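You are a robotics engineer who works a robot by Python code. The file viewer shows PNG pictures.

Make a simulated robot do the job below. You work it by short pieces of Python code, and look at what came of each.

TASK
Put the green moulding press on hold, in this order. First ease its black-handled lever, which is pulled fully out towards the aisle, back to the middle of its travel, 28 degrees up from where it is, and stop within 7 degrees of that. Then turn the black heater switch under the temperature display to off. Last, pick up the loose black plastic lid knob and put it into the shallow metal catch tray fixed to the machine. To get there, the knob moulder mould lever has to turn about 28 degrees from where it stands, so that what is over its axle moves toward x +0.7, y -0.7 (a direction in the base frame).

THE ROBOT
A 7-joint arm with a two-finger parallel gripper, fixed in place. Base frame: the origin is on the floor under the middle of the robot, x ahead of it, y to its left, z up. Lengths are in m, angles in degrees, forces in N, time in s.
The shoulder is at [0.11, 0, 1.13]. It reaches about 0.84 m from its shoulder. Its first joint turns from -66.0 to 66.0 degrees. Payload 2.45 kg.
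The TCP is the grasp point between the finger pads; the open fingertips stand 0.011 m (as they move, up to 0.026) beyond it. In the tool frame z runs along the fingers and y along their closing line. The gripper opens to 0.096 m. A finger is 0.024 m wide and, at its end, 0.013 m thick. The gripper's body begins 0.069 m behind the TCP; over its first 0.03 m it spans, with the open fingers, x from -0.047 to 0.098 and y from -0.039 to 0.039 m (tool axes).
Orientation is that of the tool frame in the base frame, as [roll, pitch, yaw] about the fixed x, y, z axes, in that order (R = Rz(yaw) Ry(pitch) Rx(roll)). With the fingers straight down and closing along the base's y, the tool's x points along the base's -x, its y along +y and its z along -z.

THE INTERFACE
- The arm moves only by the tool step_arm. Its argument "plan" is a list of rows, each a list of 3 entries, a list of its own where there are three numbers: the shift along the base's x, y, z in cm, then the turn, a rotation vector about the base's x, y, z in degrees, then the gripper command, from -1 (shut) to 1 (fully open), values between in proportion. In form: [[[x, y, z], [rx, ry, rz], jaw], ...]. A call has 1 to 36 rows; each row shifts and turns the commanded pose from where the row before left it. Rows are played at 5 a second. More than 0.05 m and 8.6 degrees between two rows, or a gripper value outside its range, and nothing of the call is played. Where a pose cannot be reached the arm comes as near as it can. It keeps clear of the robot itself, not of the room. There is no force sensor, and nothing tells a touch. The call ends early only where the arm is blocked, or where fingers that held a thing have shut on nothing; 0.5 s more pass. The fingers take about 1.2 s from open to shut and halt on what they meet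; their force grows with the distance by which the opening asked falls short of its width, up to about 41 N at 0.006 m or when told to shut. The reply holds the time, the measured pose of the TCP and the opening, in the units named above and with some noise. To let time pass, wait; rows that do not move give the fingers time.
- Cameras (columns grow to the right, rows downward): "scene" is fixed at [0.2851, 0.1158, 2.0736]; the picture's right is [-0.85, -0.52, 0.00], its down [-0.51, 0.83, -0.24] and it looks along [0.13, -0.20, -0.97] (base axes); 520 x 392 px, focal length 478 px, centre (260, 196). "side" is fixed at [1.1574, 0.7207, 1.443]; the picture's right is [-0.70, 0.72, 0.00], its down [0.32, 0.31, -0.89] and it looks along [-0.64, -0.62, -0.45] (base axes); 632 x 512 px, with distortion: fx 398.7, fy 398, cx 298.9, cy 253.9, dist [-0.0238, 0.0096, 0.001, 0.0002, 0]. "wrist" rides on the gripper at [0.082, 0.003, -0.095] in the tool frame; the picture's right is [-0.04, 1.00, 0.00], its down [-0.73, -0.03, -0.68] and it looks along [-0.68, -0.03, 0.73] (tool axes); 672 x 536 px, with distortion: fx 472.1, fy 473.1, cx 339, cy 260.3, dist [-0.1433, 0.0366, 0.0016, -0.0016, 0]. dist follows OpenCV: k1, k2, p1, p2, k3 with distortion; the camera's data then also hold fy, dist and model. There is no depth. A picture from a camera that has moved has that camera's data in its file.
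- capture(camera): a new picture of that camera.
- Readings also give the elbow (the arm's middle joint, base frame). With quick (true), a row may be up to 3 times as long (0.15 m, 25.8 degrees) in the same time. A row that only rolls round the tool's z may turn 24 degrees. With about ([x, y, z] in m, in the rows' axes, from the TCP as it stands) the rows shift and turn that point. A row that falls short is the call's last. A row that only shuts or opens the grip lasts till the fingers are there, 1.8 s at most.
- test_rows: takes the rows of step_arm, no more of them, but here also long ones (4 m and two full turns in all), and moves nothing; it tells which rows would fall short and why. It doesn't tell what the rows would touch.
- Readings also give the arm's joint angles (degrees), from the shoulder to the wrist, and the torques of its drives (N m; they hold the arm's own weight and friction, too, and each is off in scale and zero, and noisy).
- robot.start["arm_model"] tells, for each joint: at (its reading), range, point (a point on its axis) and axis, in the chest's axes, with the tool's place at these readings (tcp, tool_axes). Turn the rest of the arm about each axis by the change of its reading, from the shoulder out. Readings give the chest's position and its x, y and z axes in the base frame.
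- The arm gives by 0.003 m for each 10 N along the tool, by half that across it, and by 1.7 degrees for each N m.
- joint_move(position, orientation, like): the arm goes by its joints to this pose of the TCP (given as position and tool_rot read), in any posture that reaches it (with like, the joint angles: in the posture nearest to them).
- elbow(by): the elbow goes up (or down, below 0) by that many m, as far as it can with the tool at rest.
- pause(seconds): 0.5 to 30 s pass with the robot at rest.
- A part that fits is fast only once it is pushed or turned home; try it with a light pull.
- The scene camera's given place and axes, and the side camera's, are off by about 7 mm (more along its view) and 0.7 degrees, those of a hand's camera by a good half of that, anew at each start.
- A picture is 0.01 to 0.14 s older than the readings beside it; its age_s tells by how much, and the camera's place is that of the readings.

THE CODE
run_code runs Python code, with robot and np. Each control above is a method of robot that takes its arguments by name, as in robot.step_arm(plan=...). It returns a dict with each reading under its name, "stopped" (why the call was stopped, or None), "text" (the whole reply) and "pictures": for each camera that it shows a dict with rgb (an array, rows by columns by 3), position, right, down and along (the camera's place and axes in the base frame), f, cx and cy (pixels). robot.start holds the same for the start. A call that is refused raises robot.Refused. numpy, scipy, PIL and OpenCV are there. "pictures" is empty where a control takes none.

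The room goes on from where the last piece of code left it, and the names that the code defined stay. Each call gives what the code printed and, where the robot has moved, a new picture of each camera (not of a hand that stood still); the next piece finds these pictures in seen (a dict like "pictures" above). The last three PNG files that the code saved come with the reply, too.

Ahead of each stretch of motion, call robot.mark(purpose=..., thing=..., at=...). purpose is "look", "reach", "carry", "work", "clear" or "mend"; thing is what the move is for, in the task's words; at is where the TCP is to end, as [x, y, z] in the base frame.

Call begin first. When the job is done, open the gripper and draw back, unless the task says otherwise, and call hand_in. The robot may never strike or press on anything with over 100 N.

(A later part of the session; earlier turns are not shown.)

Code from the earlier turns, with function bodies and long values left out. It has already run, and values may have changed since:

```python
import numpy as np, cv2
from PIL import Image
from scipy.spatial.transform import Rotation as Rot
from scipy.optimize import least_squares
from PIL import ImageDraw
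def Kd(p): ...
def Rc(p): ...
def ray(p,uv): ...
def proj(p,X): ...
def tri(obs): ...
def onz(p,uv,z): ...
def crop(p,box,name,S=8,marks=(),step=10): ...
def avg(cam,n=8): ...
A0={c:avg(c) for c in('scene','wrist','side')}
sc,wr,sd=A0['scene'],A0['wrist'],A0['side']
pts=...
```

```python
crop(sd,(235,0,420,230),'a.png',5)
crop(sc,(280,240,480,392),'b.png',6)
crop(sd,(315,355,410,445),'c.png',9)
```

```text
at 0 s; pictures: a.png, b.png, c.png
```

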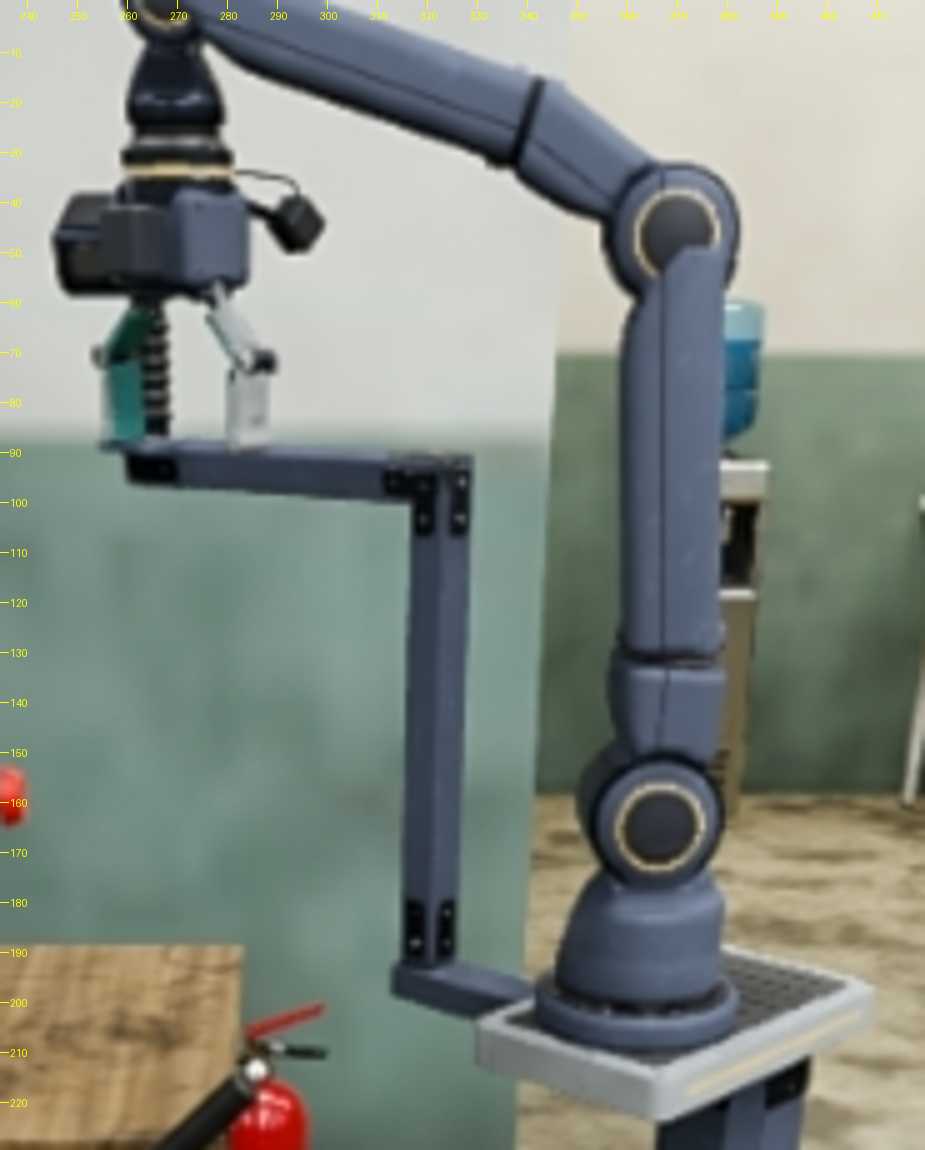

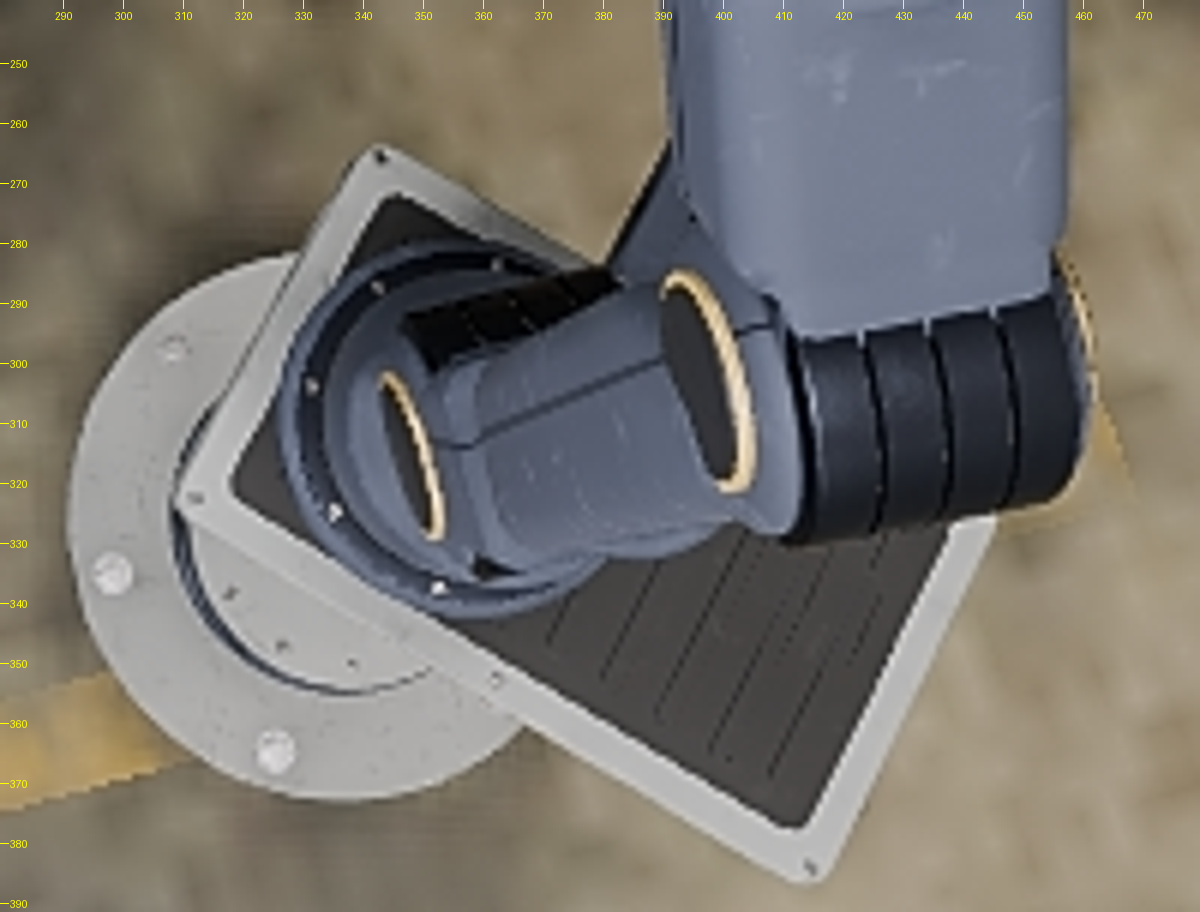

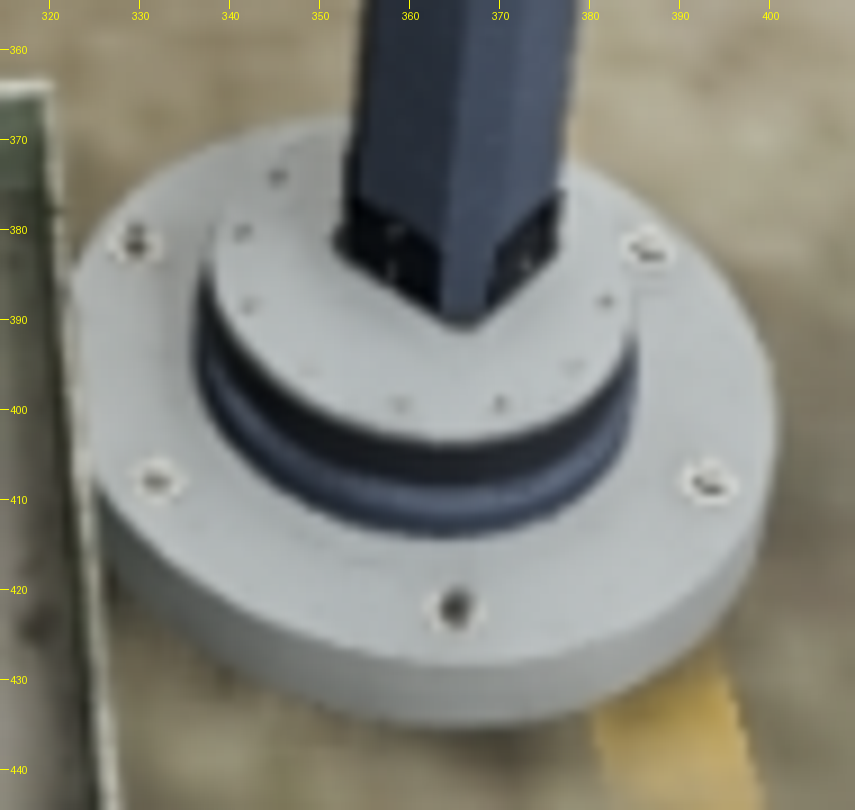

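```python
for k in A0: A0[k]['cam']=k
pts.update({
'tray_fr':[(sc,(131,300.7)),(wr,(628.5,149)),(sd,(320,364.3))],
'tray_bl':[(sc,(37.3,263.3)),(wr,(606,265.5)),(sd,(242.7,450.2))],
'tray_fl':[(sc,(45.3,321.5)),(sd,(327.5,449))],
'tray_spot':[(sc,(62.8,269.5)),(wr,(599.6,234)),(sd,(260.2,438))],
'chute_tip':[(sc,(87.5,251.3)),(sd,(255.7,370))],
'chute_tip2':[(sc,(66.3,245)),(sd,(238,387.5))],
'edge_spot':[(sc,(181.7,221.3)),(wr,(495,154)),(sd,(255,309.7))],
'knob_top':[(sc,(153.6,216.5)),(sd,(243.5,313.8))],
'spot2':[(sc,(143.5,208.5)),(sd,(229.5,327.3))],
'spot3':[(sc,(30,211.3)),(sd,(169.7,426.3))],
'estop':[(sc,(326.2,116.3)),(wr,(226,124.7)),(sd,(239,158.7))],
'sw_mark':[(sc,(298.3,101)),(wr,(270.5,251.7)),(sd,(229.3,138))],
'scr_tl':[(sc,(273.3,67.3)),(wr,(284.4,424.7))],
'scr_bl':[(sc,(271,117.8)),(wr,(305,206.5))],
'disp_tl':[(sc,(282,69.3)),(wr,(266.5,394.5)),(sd,(215.7,108.2))],
'cured':[(sc,(288.6,108.3)),(wr,(270,209)),(sd,(223.3,164.5))],
'bolt1':[(sc,(308.3,297.6)),(sd,(329.5,381.3))],
'bolt2':[(sc,(298.3,335.2)),(sd,(331.8,408))],
'bolt3':[(sc,(325.4,364.4)),(sd,(365,422))],
'bolt4':[(sd,(393.2,408))],
'bolt5':[(sd,(386.6,382))],
'shoulder':[(sc,(348,315.5)),(sd,(366.3,164.8))],
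'elbow':[(sc,(397.3,303)),(sd,(369.8,46.2))],
'ftip':[(sd,(283.9,89.3))],
})
am=robot.start['arm_model']; ch=np.array(robot.start['chest position'])
def linecon(name,o,a,s=0.001):
    o=np.array(o);a=np.array(a);a=a/np.linalg.norm(a)
    return lambda X:((X[name]-o)-a*((X[name]-o)@a))/s
def bolts(X):
    B=np.array([X['bolt%d'%i] for i in range(1,6)]);r=[]
    for i in range(4):
        r+=list((Rot.from_euler('z',60,degrees=True).apply(B[i])-B[i+1])/0.001)
    return np.array(r)
def level(names,s=0.001): return lambda X:np.array([X[n][2]-X[names[0]][2] for n in names[1:]])/s
cons=[linecon('shoulder',ch+am['point'][1],am['axis'][1]),linecon('elbow',robot.start['elbow'],am['axis'][3],0.0015),bolts,
      level(['tray_fr','tray_bl','tray_fl']),level([k for k in pts if k.startswith('bx')]),
      lambda X:(X['ftip']-np.array([0.2966,-0.2191+0.048+0.009,1.3528-0.011]))/0.003]
D={k:np.zeros(6) for k in A0}
def adj(p,d=None):
    d=D[p['cam']] if d is None else d
    R=Rc(p);q=dict(p);q['position']=np.array(p['position'])+R.T@d[:3]
    R2=Rot.from_rotvec(d[3:]).as_matrix().T@R
    q['right'],q['down'],q['along']=R2;return q
Xs={}
init={'bolt4':[-.1,.1,.05],'bolt5':[-.15,0,.05],'ftip':[0.2966,-0.16,1.34]}
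def BA(verbose=True):
    names=list(pts);cams=['scene','wrist','side']
    x0=np.r_[np.concatenate([D[c] for c in cams]),np.concatenate([Xs[n] if n in Xs else (init[n] if n in init else tri(pts[n])[0]) for n in names])]
    sig={'scene':np.r_[.005,.005,.01,[np.radians(.5)]*3],'side':np.r_[.005,.005,.01,[np.radians(.5)]*3],'wrist':np.r_[.003,.003,.005,[np.radians(.3)]*3]}
    def f(x):
        d={c:x[6*i:6*i+6] for i,c in enumerate(cams)};X={n:x[18+3*i:21+3*i] for i,n in enumerate(names)}
        r=[d[c]/sig[c] for c in cams];cache={}
        for n in names:
            for p,uv in pts[n]:
                if id(p) not in cache: cache[id(p)]=adj(p,d[p['cam']])
                r.append((proj(cache[id(p)],X[n])-uv)/(0.9 if p['cam']=='wrist' else 0.5))
        r+=[c(X) for c in cons]
        return np.concatenate(r)
    s=least_squares(f,x0,loss='soft_l1',x_scale=0.01)
    for i,c in enumerate(cams): D[c]=s.x[6*i:6*i+6]; print(c,D[c][:3],np.degrees(D[c][3:]))
    C=np.sqrt(np.diag(np.linalg.inv(s.jac.T@s.jac)))
    for i,n in enumerate(names):
        Xs[n]=s.x[18+3*i:21+3*i]
        if verbose: print(n,Xs[n],C[18+3*i:21+3*i],[tuple(np.round(proj(adj(p),Xs[n])-uv,1).tolist()) for p,uv in pts[n]])
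    print('cost',s.cost)
BA()
```

```text
scene [0.0042 0.0141 0.0093] [1.1438 1.0065 0.1261]
wrist [-0.0083 -0.0014 -0.0065] [ 0.741  -0.7479 -0.985 ]
side [0.0053 0.0005 0.014 ] [-0.1842  0.1578 -0.3151]
tip [ 0.3544 -0.1204  0.9829] [0.0032 0.0032 0.0029] [(0.1, 0.2), (0.1, -0.0), (-0.4, -0.0)]
hbase [ 0.391  -0.1573  0.9299] [0.0034 0.0035 0.0033] [(-0.1, 1.2), (-0.7, 0.2), (-0.0, -0.2)]
hub [ 0.445  -0.2132  0.8552] [0.0039 0.0037 0.0038] [(-0.1, 0.4), (-0.1, -0.3), (-0.7, -0.2)]
bx_back_near [ 0.4848 -0.2279  0.8715] [0.004  0.0038 0.0033] [(-0.2, 0.4), (-0.4, -0.5), (-0.5, 0.0)]
bx_front_near [ 0.4303 -0.1722  0.8718] [0.0037 0.0035 0.0034] [(-0.2, 0.2), (-0.3, -0.4), (-0.2, 0.1)]
bx_front_far [ 0.4833 -0.1187  0.8711] [0.0038 0.0035 0.0034] [(0.1, -0.0), (0.7, -0.1), (-0.5, -0.3)]
bx_back_far [ 0.5384 -0.1731  0.8712] [0.0042 0.0038 0.0034] [(0.3, 0.5), (0.3, 0.4), (-0.8, -0.2)]
tray_fr [0.5803 0.2389 0.7593] [0.0045 0.0038 0.0046] [(0.2, 0.0), (0.4, -2.2), (-0.7, 1.3)]
tray_bl [0.8544 0.289  0.7588] [0.0058 0.0049 0.0046] [(-0.4, -0.2), (-0.6, 0.5), (0.5, -0.2)]
tray_fl [0.7398 0.4012 0.7588] [0.0054 0.0048 0.0046] [(-0.2, 1.1), (-0.4, -0.2)]
tray_spot [0.7976 0.2705 0.7249] [0.0055 0.0046 0.0047] [(0.1, 0.1), (0.0, 0.1), (-0.0, 0.0)]
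chute_tip [0.7361 0.1896 0.8165] [0.005  0.0041 0.0039] [(0.0, 0.0), (-0.0, -0.0)]
chute_tip2 [0.7944 0.2035 0.8163] [0.0054 0.0045 0.004 ] [(-0.1, -0.7), (0.4, 0.1)]
edge_spot [ 0.5751 -0.0057  0.8001] [0.0042 0.0035 0.0038] [(0.2, 0.2), (-0.0, 0.3), (-0.1, 0.0)]
knob_top [0.6375 0.0252 0.8335] [0.0045 0.0037 0.0037] [(0.0, 0.1), (-0.1, -0.0)]
spot2 [0.6799 0.0194 0.8101] [0.0047 0.0039 0.0039] [(0.0, 0.1), (-0.1, -0.0)]
spot3 [0.9395 0.1795 0.8036] [0.0062 0.0052 0.0043] [(-0.1, -1.8), (0.4, 0.1)]
estop [ 0.3614 -0.3198  1.1292] [0.0035 0.0042 0.0025] [(0.3, 0.6), (-0.0, 0.3), (-0.4, 0.0)]
sw_mark [ 0.4185 -0.2827  1.208 ] [0.0036 0.0042 0.0022] [(-0.3, -0.2), (-0.1, -0.3), (0.2, -0.2)]
scr_tl [ 0.471  -0.2683  1.3087] [0.0039 0.0045 0.0025] [(0.1, -0.3), (0.3, -0.1)]
scr_bl [ 0.4686 -0.2728  1.0859] [0.004  0.0041 0.0036] [(-0.0, 0.5), (-0.5, 0.3)]
disp_tl [ 0.4593 -0.2797  1.295 ] [0.0038 0.0044 0.0022] [(-0.1, -0.0), (-0.2, 0.2), (0.6, 0.4)]
cured [ 0.4398 -0.296   1.1284] [0.0037 0.0042 0.0024] [(0.3, -0.3), (0.6, -0.1), (-0.2, 0.1)]
bolt1 [ 0.0424 -0.145   0.0541] [0.003  0.0031 0.0117] [(25.7, -1.0), (0.7, 1.5)]
bolt2 [ 0.1468 -0.036   0.0539] [0.0024 0.0033 0.0117] [(0.6, -28.9), (1.9, 0.4)]
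bolt3 [0.1048 0.1087 0.0536] [0.0033 0.0023 0.0116] [(-35.5, -21.0), (1.6, -0.0)]
bolt4 [-0.0412  0.1457  0.0533] [0.0028 0.0029 0.0117] [(0.1, -0.7)]
bolt5 [-0.1469  0.0375  0.0533] [0.0025 0.0034 0.0117] [(-0.8, -0.1)]
shoulder [0.1272 0.016  1.1294] [0.003  0.0029 0.001 ] [(0.1, 0.2), (0.5, -0.2)]
elbow [0.1343 0.0076 1.4554] [0.0034 0.0035 0.0015] [(-0.0, -0.6), (2.6, 0.2)]
ftip [ 0.3009 -0.1668  1.3437] [0.0054 0.0057 0.0019] [(0.3, 0.1)]
cost 278.09421703055864
at 0 s; pictures: none, as the robot has not moved
```

```python
pts['bolt1']=[(sd,(329.5,381.3))]
pts['bolt2']=[(sc,(308.3,297.6)),(sd,(331.8,408))]
pts['bolt3']=[(sc,(298.3,335.2)),(sd,(365,422))]
pts['bolt4']=[(sc,(325.4,364.4)),(sd,(393.2,408))]
D={k:np.zeros(6) for k in A0}
BA()
```

```text
scene [ 0.0056 -0.0003  0.0077] [ 0.0393 -0.0249  0.9793]
wrist [ 0.0001  0.0021 -0.0015] [ 0.1115 -0.0626  0.1067]
side [0.0058 0.0039 0.0042] [-0.2659  0.226  -0.02  ]
tip [ 0.3666 -0.1033  0.9866] [0.0024 0.0019 0.0024] [(0.0, 0.0), (0.1, -0.0), (-0.2, 0.0)]
hbase [ 0.4033 -0.1397  0.9344] [0.0026 0.0022 0.0027] [(-0.1, 0.6), (-1.0, 0.4), (0.2, -0.1)]
hub [ 0.4569 -0.1935  0.8609] [0.0028 0.0023 0.003 ] [(-0.1, -0.2), (0.2, -0.3), (-0.0, -0.0)]
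bx_back_near [ 0.4961 -0.2088  0.8774] [0.003  0.0024 0.0026] [(-0.2, -0.2), (-0.1, -0.4), (0.1, 0.1)]
bx_front_near [ 0.4427 -0.1531  0.8776] [0.0027 0.0022 0.0027] [(-0.2, -0.3), (-0.0, -0.2), (0.3, 0.1)]
bx_front_far [ 0.4962 -0.1002  0.8771] [0.0028 0.0023 0.0026] [(0.1, -0.3), (0.8, -0.2), (-0.1, -0.1)]
bx_back_far [ 0.5502 -0.1547  0.8773] [0.0031 0.0025 0.0026] [(0.3, 0.2), (0.4, 0.1), (-0.4, -0.1)]
tray_fr [0.5981 0.2575 0.7767] [0.0034 0.0029 0.0032] [(-0.2, -0.6), (0.4, -0.6), (0.1, 0.0)]
tray_bl [0.8703 0.3064 0.7765] [0.0045 0.0038 0.0033] [(-0.2, 0.1), (-0.9, 0.1), (0.1, -0.1)]
tray_fl [0.759  0.4175 0.7768] [0.0042 0.0037 0.0033] [(0.1, 0.4), (-0.3, 0.0)]
tray_spot [0.8141 0.2888 0.7431] [0.0042 0.0035 0.0035] [(0.0, 0.1), (-0.2, 0.3), (0.0, 0.0)]
chute_tip [0.7518 0.207  0.8291] [0.0039 0.0033 0.0032] [(0.0, 0.3), (-0.2, -0.0)]
chute_tip2 [0.8095 0.2209 0.8299] [0.0041 0.0034 0.0032] [(-0.0, -0.1), (0.1, 0.0)]
edge_spot [0.5894 0.0134 0.8095] [0.0032 0.0025 0.0031] [(0.1, -0.1), (-0.1, 0.3), (0.2, 0.1)]
knob_top [0.6515 0.043  0.8425] [0.0034 0.0028 0.0031] [(0.0, 0.0), (-0.0, -0.0)]
spot2 [0.6936 0.0374 0.82  ] [0.0036 0.0029 0.0032] [(0.0, 0.1), (-0.1, -0.0)]
spot3 [0.9519 0.1977 0.819 ] [0.0048 0.004  0.0033] [(-0.1, -0.3), (0.2, 0.0)]
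estop [ 0.3697 -0.3048  1.1307] [0.0027 0.0024 0.0022] [(0.6, 0.4), (0.1, 0.4), (-0.3, 0.1)]
sw_mark [ 0.426  -0.2702  1.2096] [0.0028 0.0023 0.0019] [(-0.2, -0.1), (0.0, -0.4), (-0.1, -0.3)]
scr_tl [ 0.4776 -0.2587  1.3103] [0.0032 0.0024 0.002 ] [(-0.0, 0.0), (-0.0, 0.0)]
scr_bl [ 0.4774 -0.2581  1.0888] [0.0032 0.0025 0.0033] [(-0.0, 0.4), (-0.4, 0.3)]
disp_tl [ 0.4657 -0.2695  1.2964] [0.003  0.0024 0.0017] [(-0.0, 0.3), (-0.3, 0.3), (0.0, 0.2)]
cured [ 0.448  -0.2817  1.1305] [0.0029 0.0025 0.002 ] [(0.4, -0.4), (0.8, -0.1), (-0.2, 0.1)]
bolt1 [ 0.0375 -0.1518  0.04  ] [0.0016 0.0017 0.0094] [(0.0, 0.2)]
bolt2 [ 0.1502 -0.0433  0.0399] [0.0015 0.0014 0.0093] [(0.1, 0.0), (0.0, -0.3)]
bolt3 [0.1125 0.1081 0.04  ] [0.0014 0.0014 0.0093] [(-0.0, -0.1), (0.0, 0.4)]
bolt4 [-0.0372  0.1515  0.0398] [0.0014 0.0015 0.0093] [(-0.0, 0.1), (-0.1, -0.1)]
bolt5 [-0.1497  0.0437  0.0397] [0.0018 0.0016 0.0094] [(-0.1, -0.1)]
shoulder [0.14   0.0301 1.1297] [0.0021 0.0019 0.001 ] [(-0.0, -0.2), (0.2, -0.0)]
elbow [0.1433 0.0136 1.4548] [0.0024 0.0022 0.0013] [(-0.0, -0.1), (0.1, -0.0)]
ftip [ 0.2986 -0.1642  1.3429] [0.0031 0.0032 0.0017] [(0.2, 0.1)]
cost 14.470013129261263
at 0 s; pictures: none, as the robot has not moved
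```

```python
a=Xs['tray_fl']-Xs['tray_fr'];b=Xs['tray_fl']-Xs['tray_bl'];print(np.degrees(np.arctan2(a[1],a[0])),np.degrees(np.arctan2(b[1],b[0]))-90,np.linalg.norm(a),np.linalg.norm(b))
a=Xs['bx_front_far']-Xs['bx_front_near'];print(np.degrees(np.arctan2(a[1],a[0])))
def setyaw(y):
    global T,N,Z,M
    T=np.array([np.cos(np.radians(y)),np.sin(np.radians(y)),0]);N=np.array([-T[1],T[0],0]);Z=np.array([0,0,1.]);M=np.array([T,N,Z])
setyaw(44.9)
for n in Xs: print(n,M@Xs[n])
def rectify(p,o,ex,ey,w,h,res,name=None):
    xs=np.arange(-w,w,res);ys=np.arange(-h,h,res)
    G=o+xs[None,:,None]*ex+ys[:,None,None]*ey
    uv=proj(p,G.reshape(-1,3)).reshape(len(ys),len(xs),2).astype(np.float32)
    im=cv2.remap(p['rgb'],uv[...,0],uv[...,1],cv2.INTER_CUBIC)
    if name: Image.fromarray(im).save(name)
    return im
npan=(M@Xs['scr_tl'])[1]-0.001
rectify(adj(wr),M.T@[0.085,npan,1.2],-T,-Z,.1,.13,.00025,'a.png')
crop(sc,(0,0,260,200),'b.png',4,step=20)
crop(sd,(0,20,260,410),'c.png',3,step=20)
```

```text
44.83331861814279 45.03750873654852 0.22691947692402828 0.15727962775080143
44.723320261482975
tip [ 0.1867 -0.3319  0.9866]
hbase [ 0.1871 -0.3837  0.9344]
hub [ 0.1871 -0.4596  0.8609]
bx_back_near [ 0.2041 -0.4981  0.8774]
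bx_front_near [ 0.2055 -0.421   0.8776]
bx_front_far [ 0.2807 -0.4212  0.8771]
bx_back_far [ 0.2805 -0.498   0.8773]
tray_fr [ 0.6055 -0.2398  0.7767]
tray_bl [ 0.8327 -0.3973  0.7765]
tray_fl [ 0.8324 -0.24    0.7768]
tray_spot [ 0.7805 -0.3701  0.7431]
chute_tip [ 0.6786 -0.384   0.8291]
chute_tip2 [ 0.7293 -0.415   0.8299]
edge_spot [ 0.4269 -0.4066  0.8095]
knob_top [ 0.4918 -0.4294  0.8425]
spot2 [ 0.5177 -0.4631  0.82  ]
spot3 [ 0.8139 -0.5318  0.819 ]
estop [ 0.0467 -0.4768  1.1307]
sw_mark [ 0.111  -0.4921  1.2096]
scr_tl [ 0.1557 -0.5204  1.3103]
scr_bl [ 0.1559 -0.5198  1.0888]
disp_tl [ 0.1397 -0.5196  1.2964]
cured [ 0.1185 -0.5158  1.1305]
bolt1 [-0.0806 -0.134   0.04  ]
bolt2 [ 0.0758 -0.1367  0.0399]
bolt3 [ 0.156  -0.0028  0.04  ]
bolt4 [0.0806 0.1335 0.0398]
bolt5 [-0.0752  0.1366  0.0397]
shoulder [ 0.1204 -0.0775  1.1297]
elbow [ 0.1111 -0.0915  1.4548]
ftip [ 0.0956 -0.327   1.3429]
at 0 s; pictures: a.png, b.png, c.png
```

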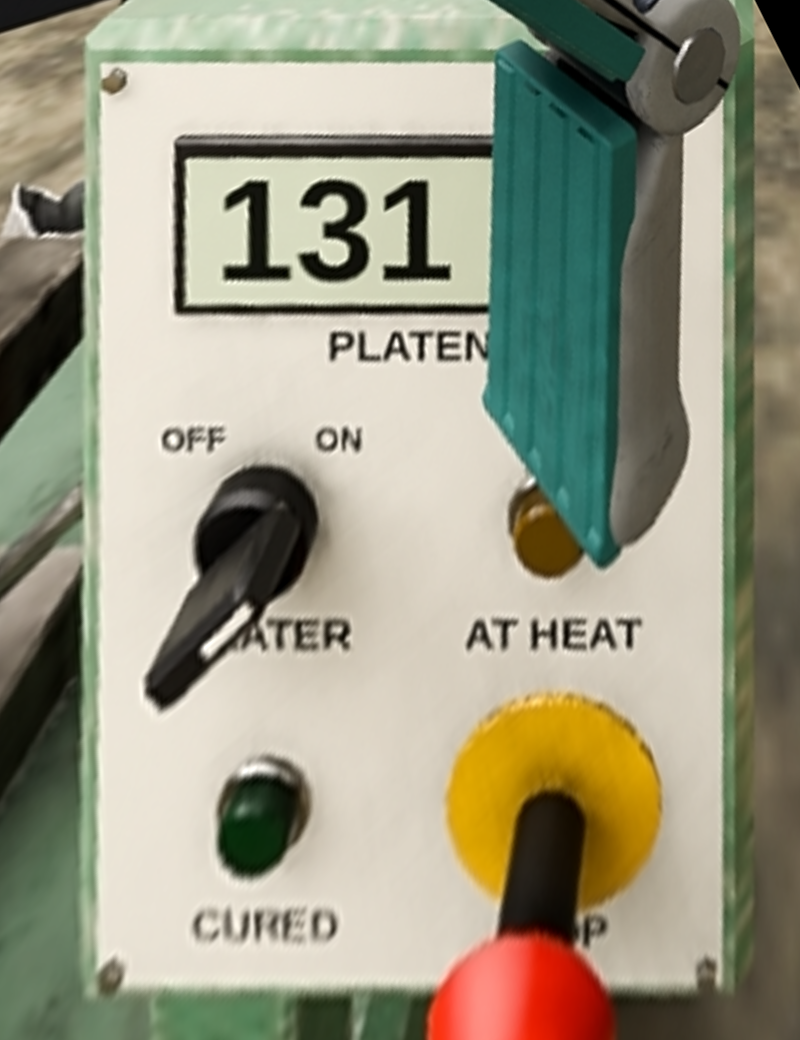

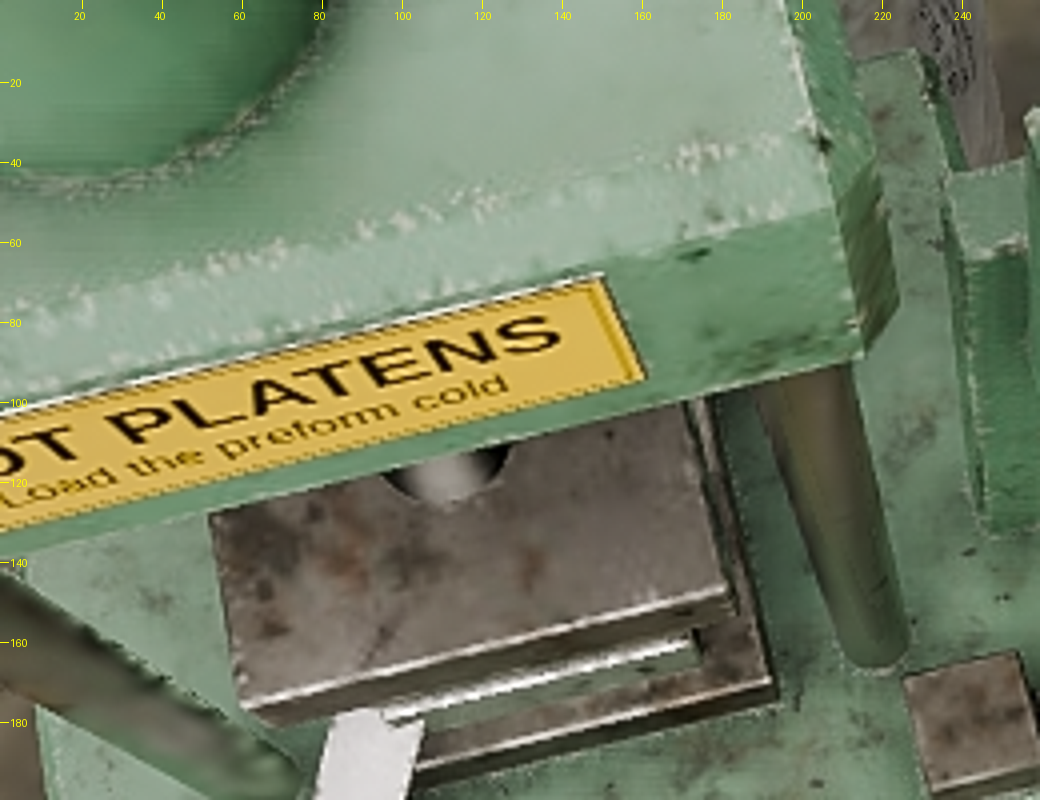

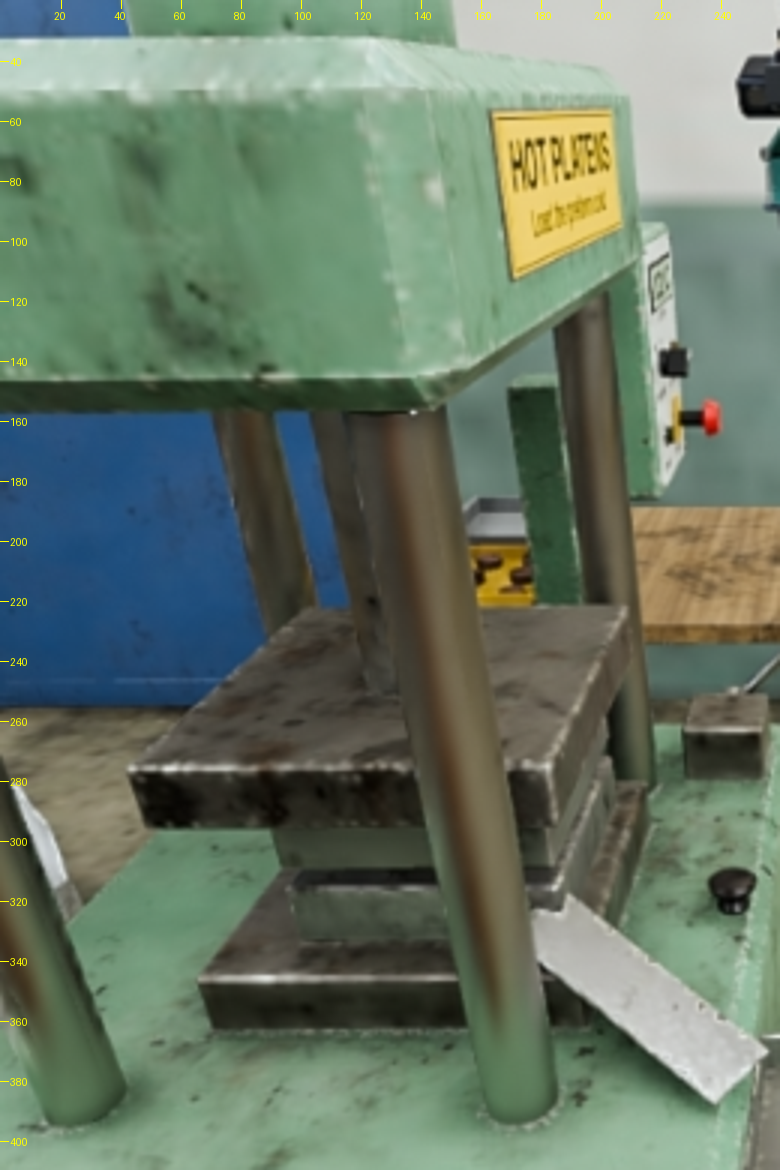

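```python
S_,W_,D_=adj(sc),adj(wr),adj(sd)
for n,o in {'sign_tr':[(S_,(150,67.5)),(D_,(203.3,55.7))],'sign_br':[(S_,(161,94)),(D_,(206.7,95))],'crown_br':[(S_,(215,88)),(D_,(212.5,106))],
 'plat_r':[(S_,(181,145.5)),(D_,(208,221))],'plat_l':[(S_,(60,176)),(D_,(183,275))],'lplat_r':[(S_,(192,169)),(D_,(214,281))]}.items():
    X,e=tri(o);print(n,M@X,e)
def Rtool(pitch,roll=0,yaw=0):
    # pitch below horizontal, pointing into the machine; tool x outward/down
    p=np.radians(pitch);z=-N*np.cos(p)-Z*np.sin(p);x=N*np.sin(p)-Z*np.cos(p);y=np.cross(z,x)
    return Rot.from_euler('z',yaw,degrees=True)*Rot.from_matrix(np.array([x,y,z]).T)*Rot.from_euler('z',roll,degrees=True)
cur={'p':np.array(robot.start['position']),'R':Rot.from_euler('xyz',robot.start['tool_rot'],degrees=True),'g':1.0}
def rows_from(poses,c=None):
    c=c or cur;p,R=c['p'],c['R'];rows=[]
    for q,Q,g in poses:
        rows.append([((q-p)*100).round(4).tolist(),(Q*R.inv()).as_rotvec(degrees=True).round(4).tolist(),float(g)]);p,R=q,Q
    return rows
def mp(t,n,z): return M.T@np.array([t,n,z])
hub=M@Xs['hub']
def lev(el,r): return mp(hub[0],hub[1]+r*np.cos(np.radians(el)),hub[2]+r*np.sin(np.radians(el)))
print(Rtool(90).as_euler('xyz',degrees=True))
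for pit in(45,55,62,70):
    R=Rtool(pit);g=lev(44.6,.15)
    poses=[(g-R.apply([0,0,.09]),R,1),(g,R,1)]+[(lev(44.6+d,.15),Rtool(pit+d),-1) for d in(7,14,21,28)]
    print(pit,robot.test_rows(plan=rows_from(poses))['text'])
```

```text
sign_tr [ 0.3502 -0.4991  1.4325] [array([0.3, 0.6]), array([-0.4, -0.2])]
sign_br [ 0.3517 -0.4983  1.3506] [array([-0. , -0.1]), array([0.1, 0.1])]
crown_br [ 0.2633 -0.5042  1.3167] [array([-0. , -0.1]), array([0.1, 0.1])]
plat_r [ 0.3643 -0.5235  1.0452] [array([0.1, 0.1]), array([-0.1, -0. ])]
plat_l [ 0.6414 -0.5205  1.0433] [array([0.1, 0.2]), array([-0.2, -0. ])]
lplat_r [ 0.3652 -0.5243  0.8644] [array([-0. , -0.1]), array([0.1, 0. ])]
[180.    0.  134.9]
45 would fall short: row 1, 2, 3, 4 (row 1: joint 4 at its end (1 is at the shoulder); short by 0.116 m and 21.0 degrees; another posture of the arm reaches the last pose)
55 would fall short: row 1, 2, 3 (row 1: joint 4 at its end (1 is at the shoulder); short by 0.079 m and 13.0 degrees; another posture of the arm reaches the last pose)
62 would fall short: row 1, 2 (row 1: joint 4 at its end (1 is at the shoulder); short by 0.047 m and 7.0 degrees; another posture of the arm reaches the last pose)
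70 every row is in reach
at 0 s; pictures: scene, wrist, side
```

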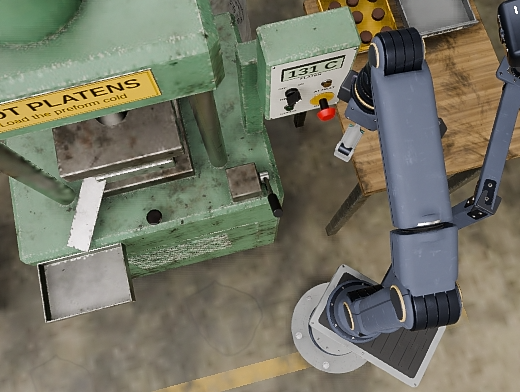

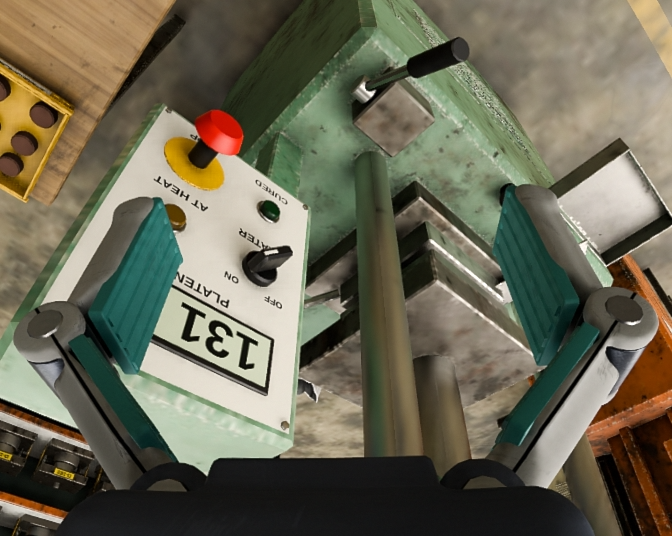

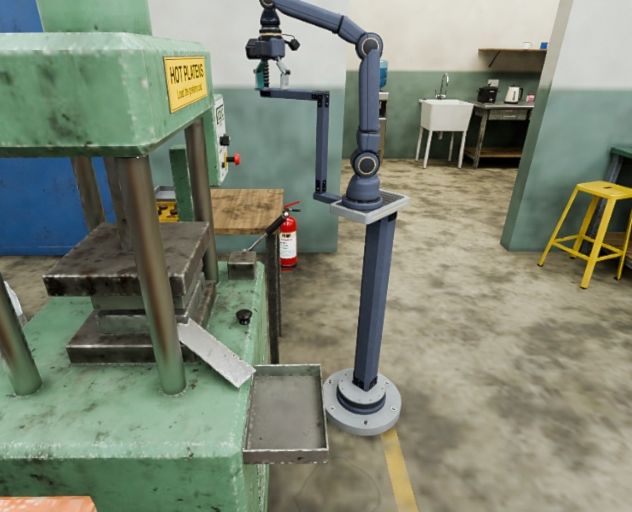

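```python
AX=np.array(am['axis']);AX/=np.linalg.norm(AX,axis=1)[:,None];PT=np.array(am['point'])+ch;Q0=np.array(am['at']);RG=np.array(am['range'])
def fk(q,full=False):
    R=np.eye(3);t=np.zeros(3);J=[]
    for a,p,d in zip(AX,PT,np.radians(np.array(q)-Q0)):
        J.append(R@p+t);Ri=Rot.from_rotvec(a*d).as_matrix();t=R@(p-Ri@p)+t;R=R@Ri
    out=(R@(ch+am['tcp'])+t,Rot.from_matrix(R@np.array(am['tool_axes']).T))
    return out+(np.array(J),) if full else out
for j4 in(140,143,145,147):
    q=Q0.copy();q[3]=j4;print(j4,np.linalg.norm(fk(q,1)[2][5]-ch))
def ik(p,R,q0):
    def f(q):
        a,B=fk(q);return np.r_[(a-p)*1000,(B*R.inv()).as_rotvec(degrees=True)*3,(q-q0)*0.02]
    s=least_squares(f,np.clip(q0,RG[:,0]+.1,RG[:,1]-.1),bounds=(RG[:,0],RG[:,1]));return s.x,np.linalg.norm(s.fun[:6])
def wd(p,R): return np.linalg.norm(p-R.apply([0,0,.2166])-ch)
# switch geometry from the first wrist picture
def onn(p,uv,n):
    o,v=ray(p,uv);return M@(o+v*(n-o@N)/(v@N))
crop(wr,(230,230,305,300),'a.png',13)
rectify(W_,mp(.118,-.492,1.2),-T,-Z,.04,.04,.0001,'b.png')
rectify(W_,mp(.118,-.521,1.2),-T,-Z,.04,.04,.0001,'c.png')
```

```text
140 0.26532412701633745
143 0.2505603086985531
145 0.24062736657357756
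147 0.23062631269357975
at 0 s; pictures: a.png, b.png, c.png
```

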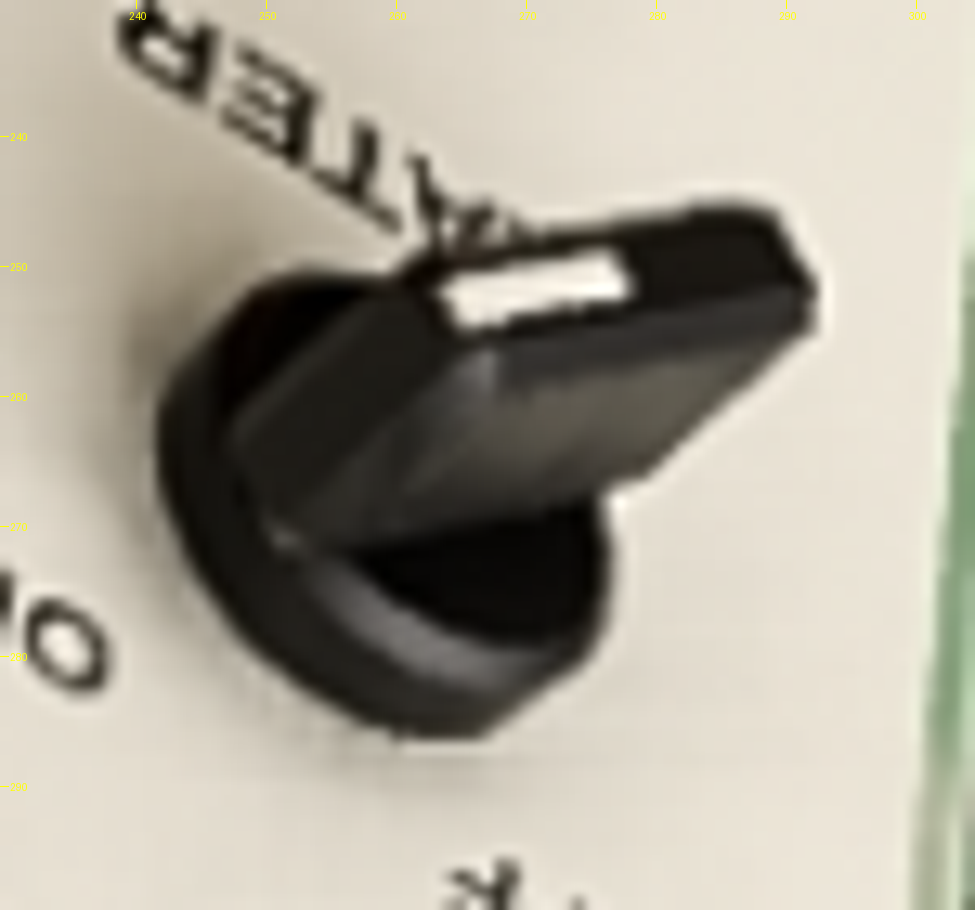

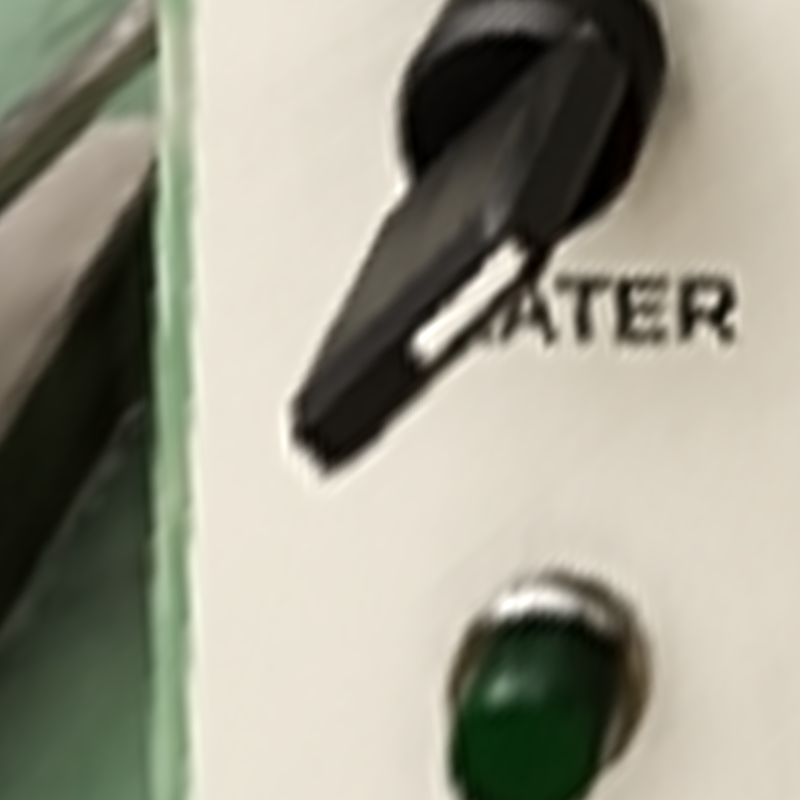

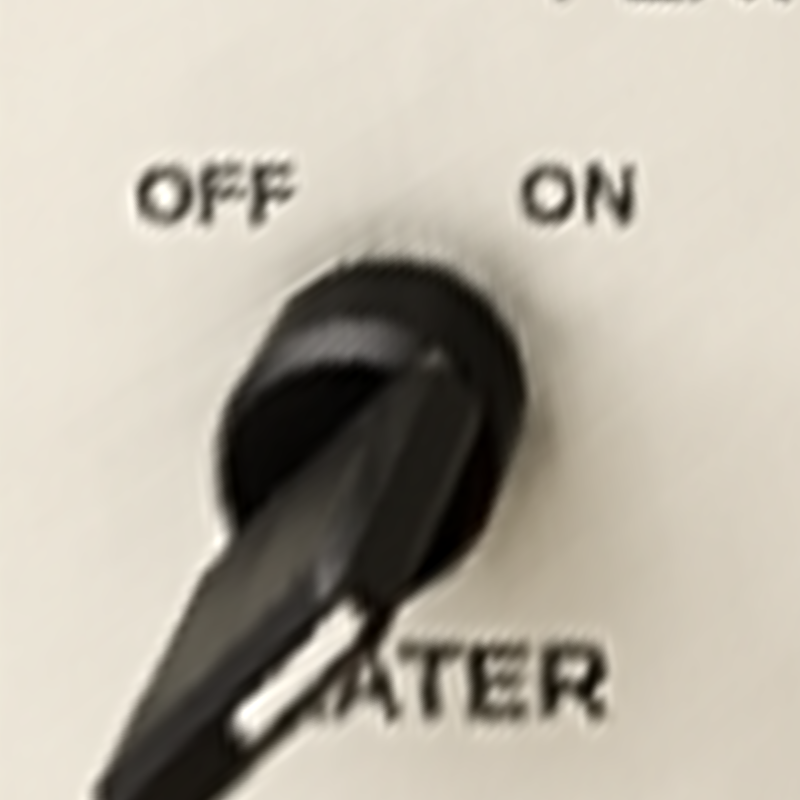

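```python
from scipy.spatial.transform import Slerp
from scipy.interpolate import PchipInterpolator, CubicSpline
def jaw(w): return w/0.048-1
def path(way,ds=0.035,da=6.5,c=None,ease=True):
    c=c or cur
    P=np.array([c['p']]+[w[0] for w in way]);Rs=Rot.concatenate([c['R']]+[w[1] for w in way]);G=[c['g']]+[w[2] for w in way]
    L=[max(np.linalg.norm(P[i+1]-P[i])/ds,np.degrees((Rs[i+1]*Rs[i].inv()).magnitude())/da,1e-3) for i in range(len(way))]
    s=np.r_[0,np.cumsum(L)];n=max(2,int(np.ceil(s[-1]*(1.2 if ease else 1))))
    u=np.arange(1,n+1)/n
    if ease: u=0.6*u+0.4*(3*u**2-2*u**3)
    u=np.clip(u*s[-1],0,s[-1])
    pp=PchipInterpolator(s,P@M.T)(u)@M;rr=Slerp(s,Rs)(u);gg=np.interp(u,s,G)
    return [(pp[i],rr[i],gg[i]) for i in range(n)]
last={'joint angles':robot.start['joint angles']}
def go(poses):
    global last
    r=robot.step_arm(plan=rows_from(poses));last=r
    p=np.array(r['position']);R=Rot.from_euler('xyz',r['tool_rot'],degrees=True)
    cur.update(p=poses[-1][0],R=poses[-1][1],g=poses[-1][2])
    print(r['text']);print('stopped',r['stopped'],'err mm (t,n,z)',(M@(p-cur['p'])*1000).round(1),'deg',(M@(R*cur['R'].inv()).as_rotvec(degrees=True)).round(2))
    return r
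def check(poses,c=None):
    print(len(poses),'rows, min wrist dist',round(min(wd(p,R) for p,R,g in poses),4),robot.test_rows(plan=rows_from(poses))['text'])
R=Rtool(71);g=lev(44.6,.14);pre=g-R.apply([0,0,.085])
ps=path([(pre,R,jaw(.066))]);check(ps)
check(ps+[(g,R,0)]+[(lev(44.6+d,.14),Rtool(71+d),-1) for d in(7,14,21,28)])
t=robot.test_rows(plan=rows_from(ps))['text']
if t.startswith('every'):
    robot.mark(purpose='reach',thing='black-handled lever',at=g.tolist())
    go(ps)
```

```text
12 rows, min wrist dist 0.2435 every row is in reach
17 rows, min wrist dist 0.2414 every row is in reach
time: 2.9
position: [0.3667, -0.1022, 1.0386]
tool_rot: [179.9, 19.2, 135.0]
grip_width: 0.0667
joint angles: [45.8, -5.6, 30.1, 144.9, -16.3, 24.1, 43.6]
joint torques: [-0.63, -3.67, -0.95, -3.91, -0.09, -0.48, -0.05]
elbow: [0.1177, 0.0154, 1.4552]
joints allow a turn about the tool's z of: [130.0, -220.0]
chest position: [0.109, -0.0007, 1.1297]
chest axes: [[1.0, 0.0, 0.0], [0.0, 1.0, 0.0], [0.0, 0.0, 1.0]]
stopped None err mm (t,n,z) [ 0.5  1.  -1. ] deg [-0.2  -0.09  0.13]
at 3 s; pictures: scene, wrist, side
```

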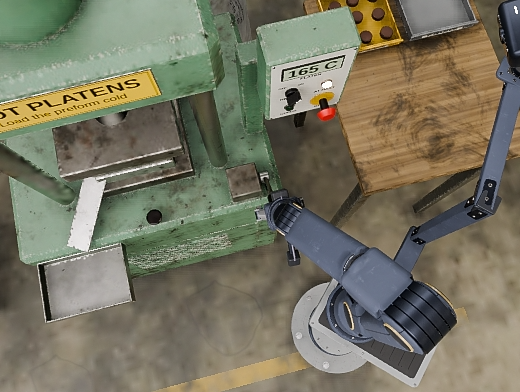

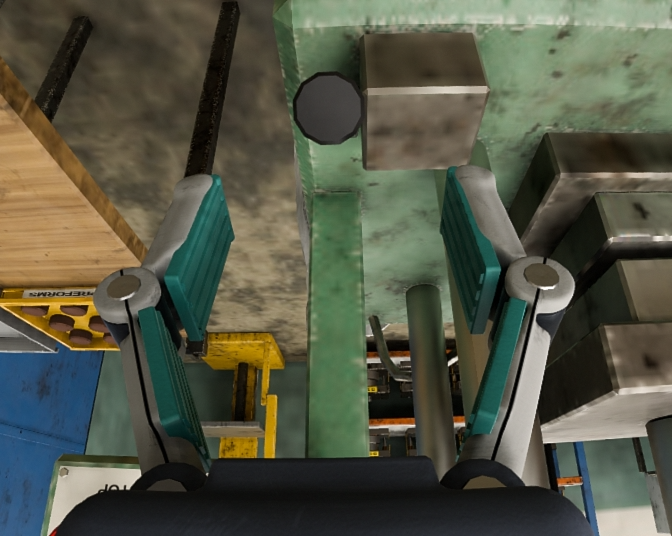

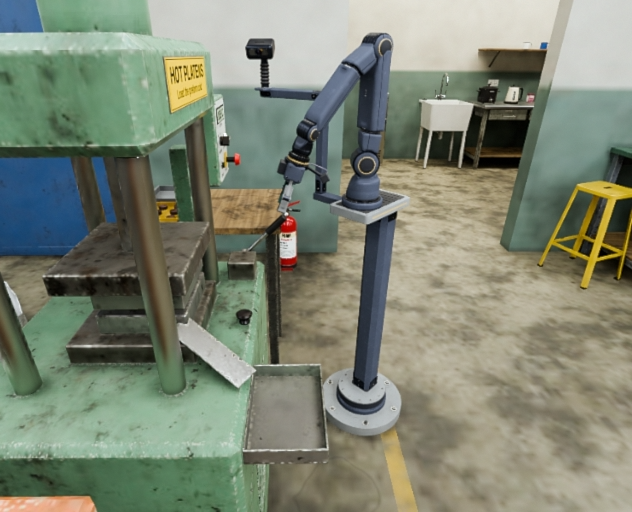

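```python
def snap(c,n=6):
    p=avg(c,n);p['cam']=c;return p
w1=snap('wrist')
ks=['tip','hub','bx_back_near','bx_front_near','bx_front_far','bx_back_far']
for k in ks: print(k,proj(adj(w1),Xs[k]))
crop(w1,(280,20,500,190),'a.png',5,[proj(adj(w1),Xs[k]) for k in ks])
```

```text
tip [338.9417 105.3256]
hub [344.3781 114.6312]
bx_back_near [369.0759 167.5417]
bx_front_near [373.1772  87.2168]
bx_front_far [494.8319  85.2393]
bx_back_far [470.7548 164.9691]
at 3 s; pictures: a.png
```

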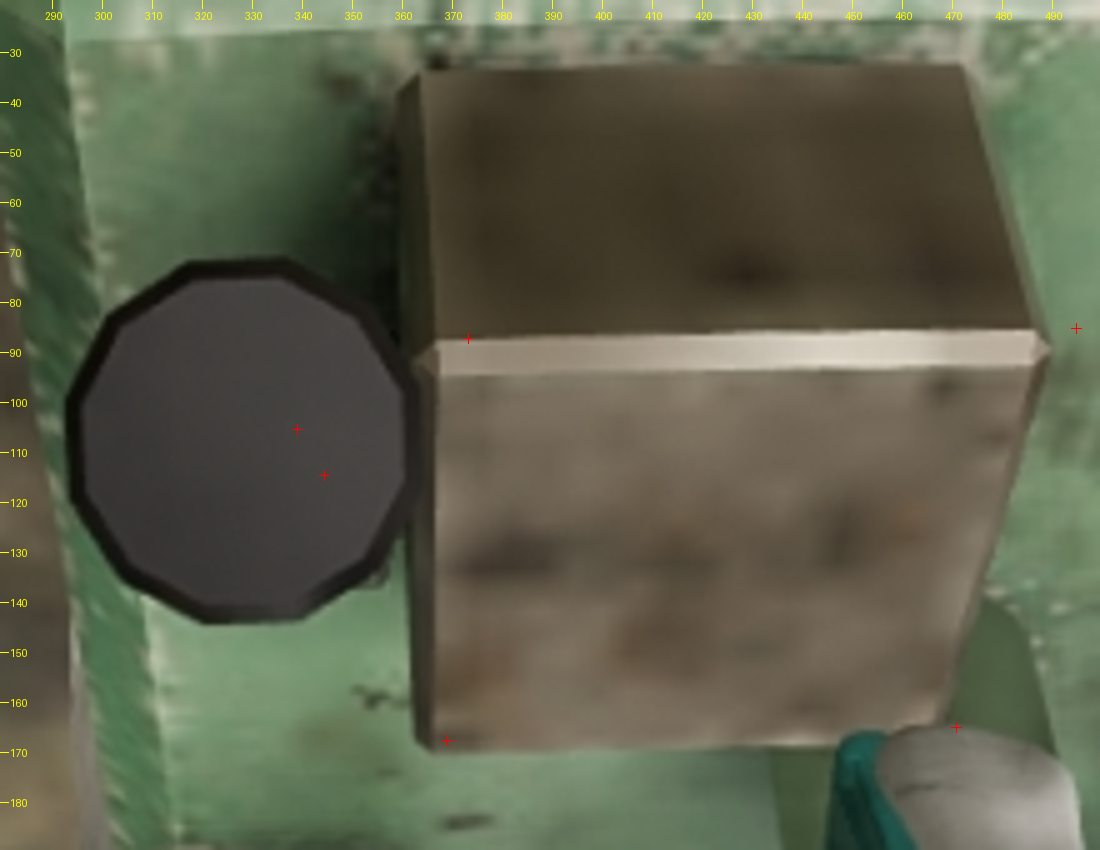

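```python
crop(w1,(150,160,250,350),'a.png',6)
crop(w1,(425,155,525,345),'b.png',6)
d1=snap('side');crop(d1,(255,110,345,240),'c.png',8,[proj(adj(d1),cur['p'])])
```

```text
at 3 s; pictures: a.png, b.png, c.png
```

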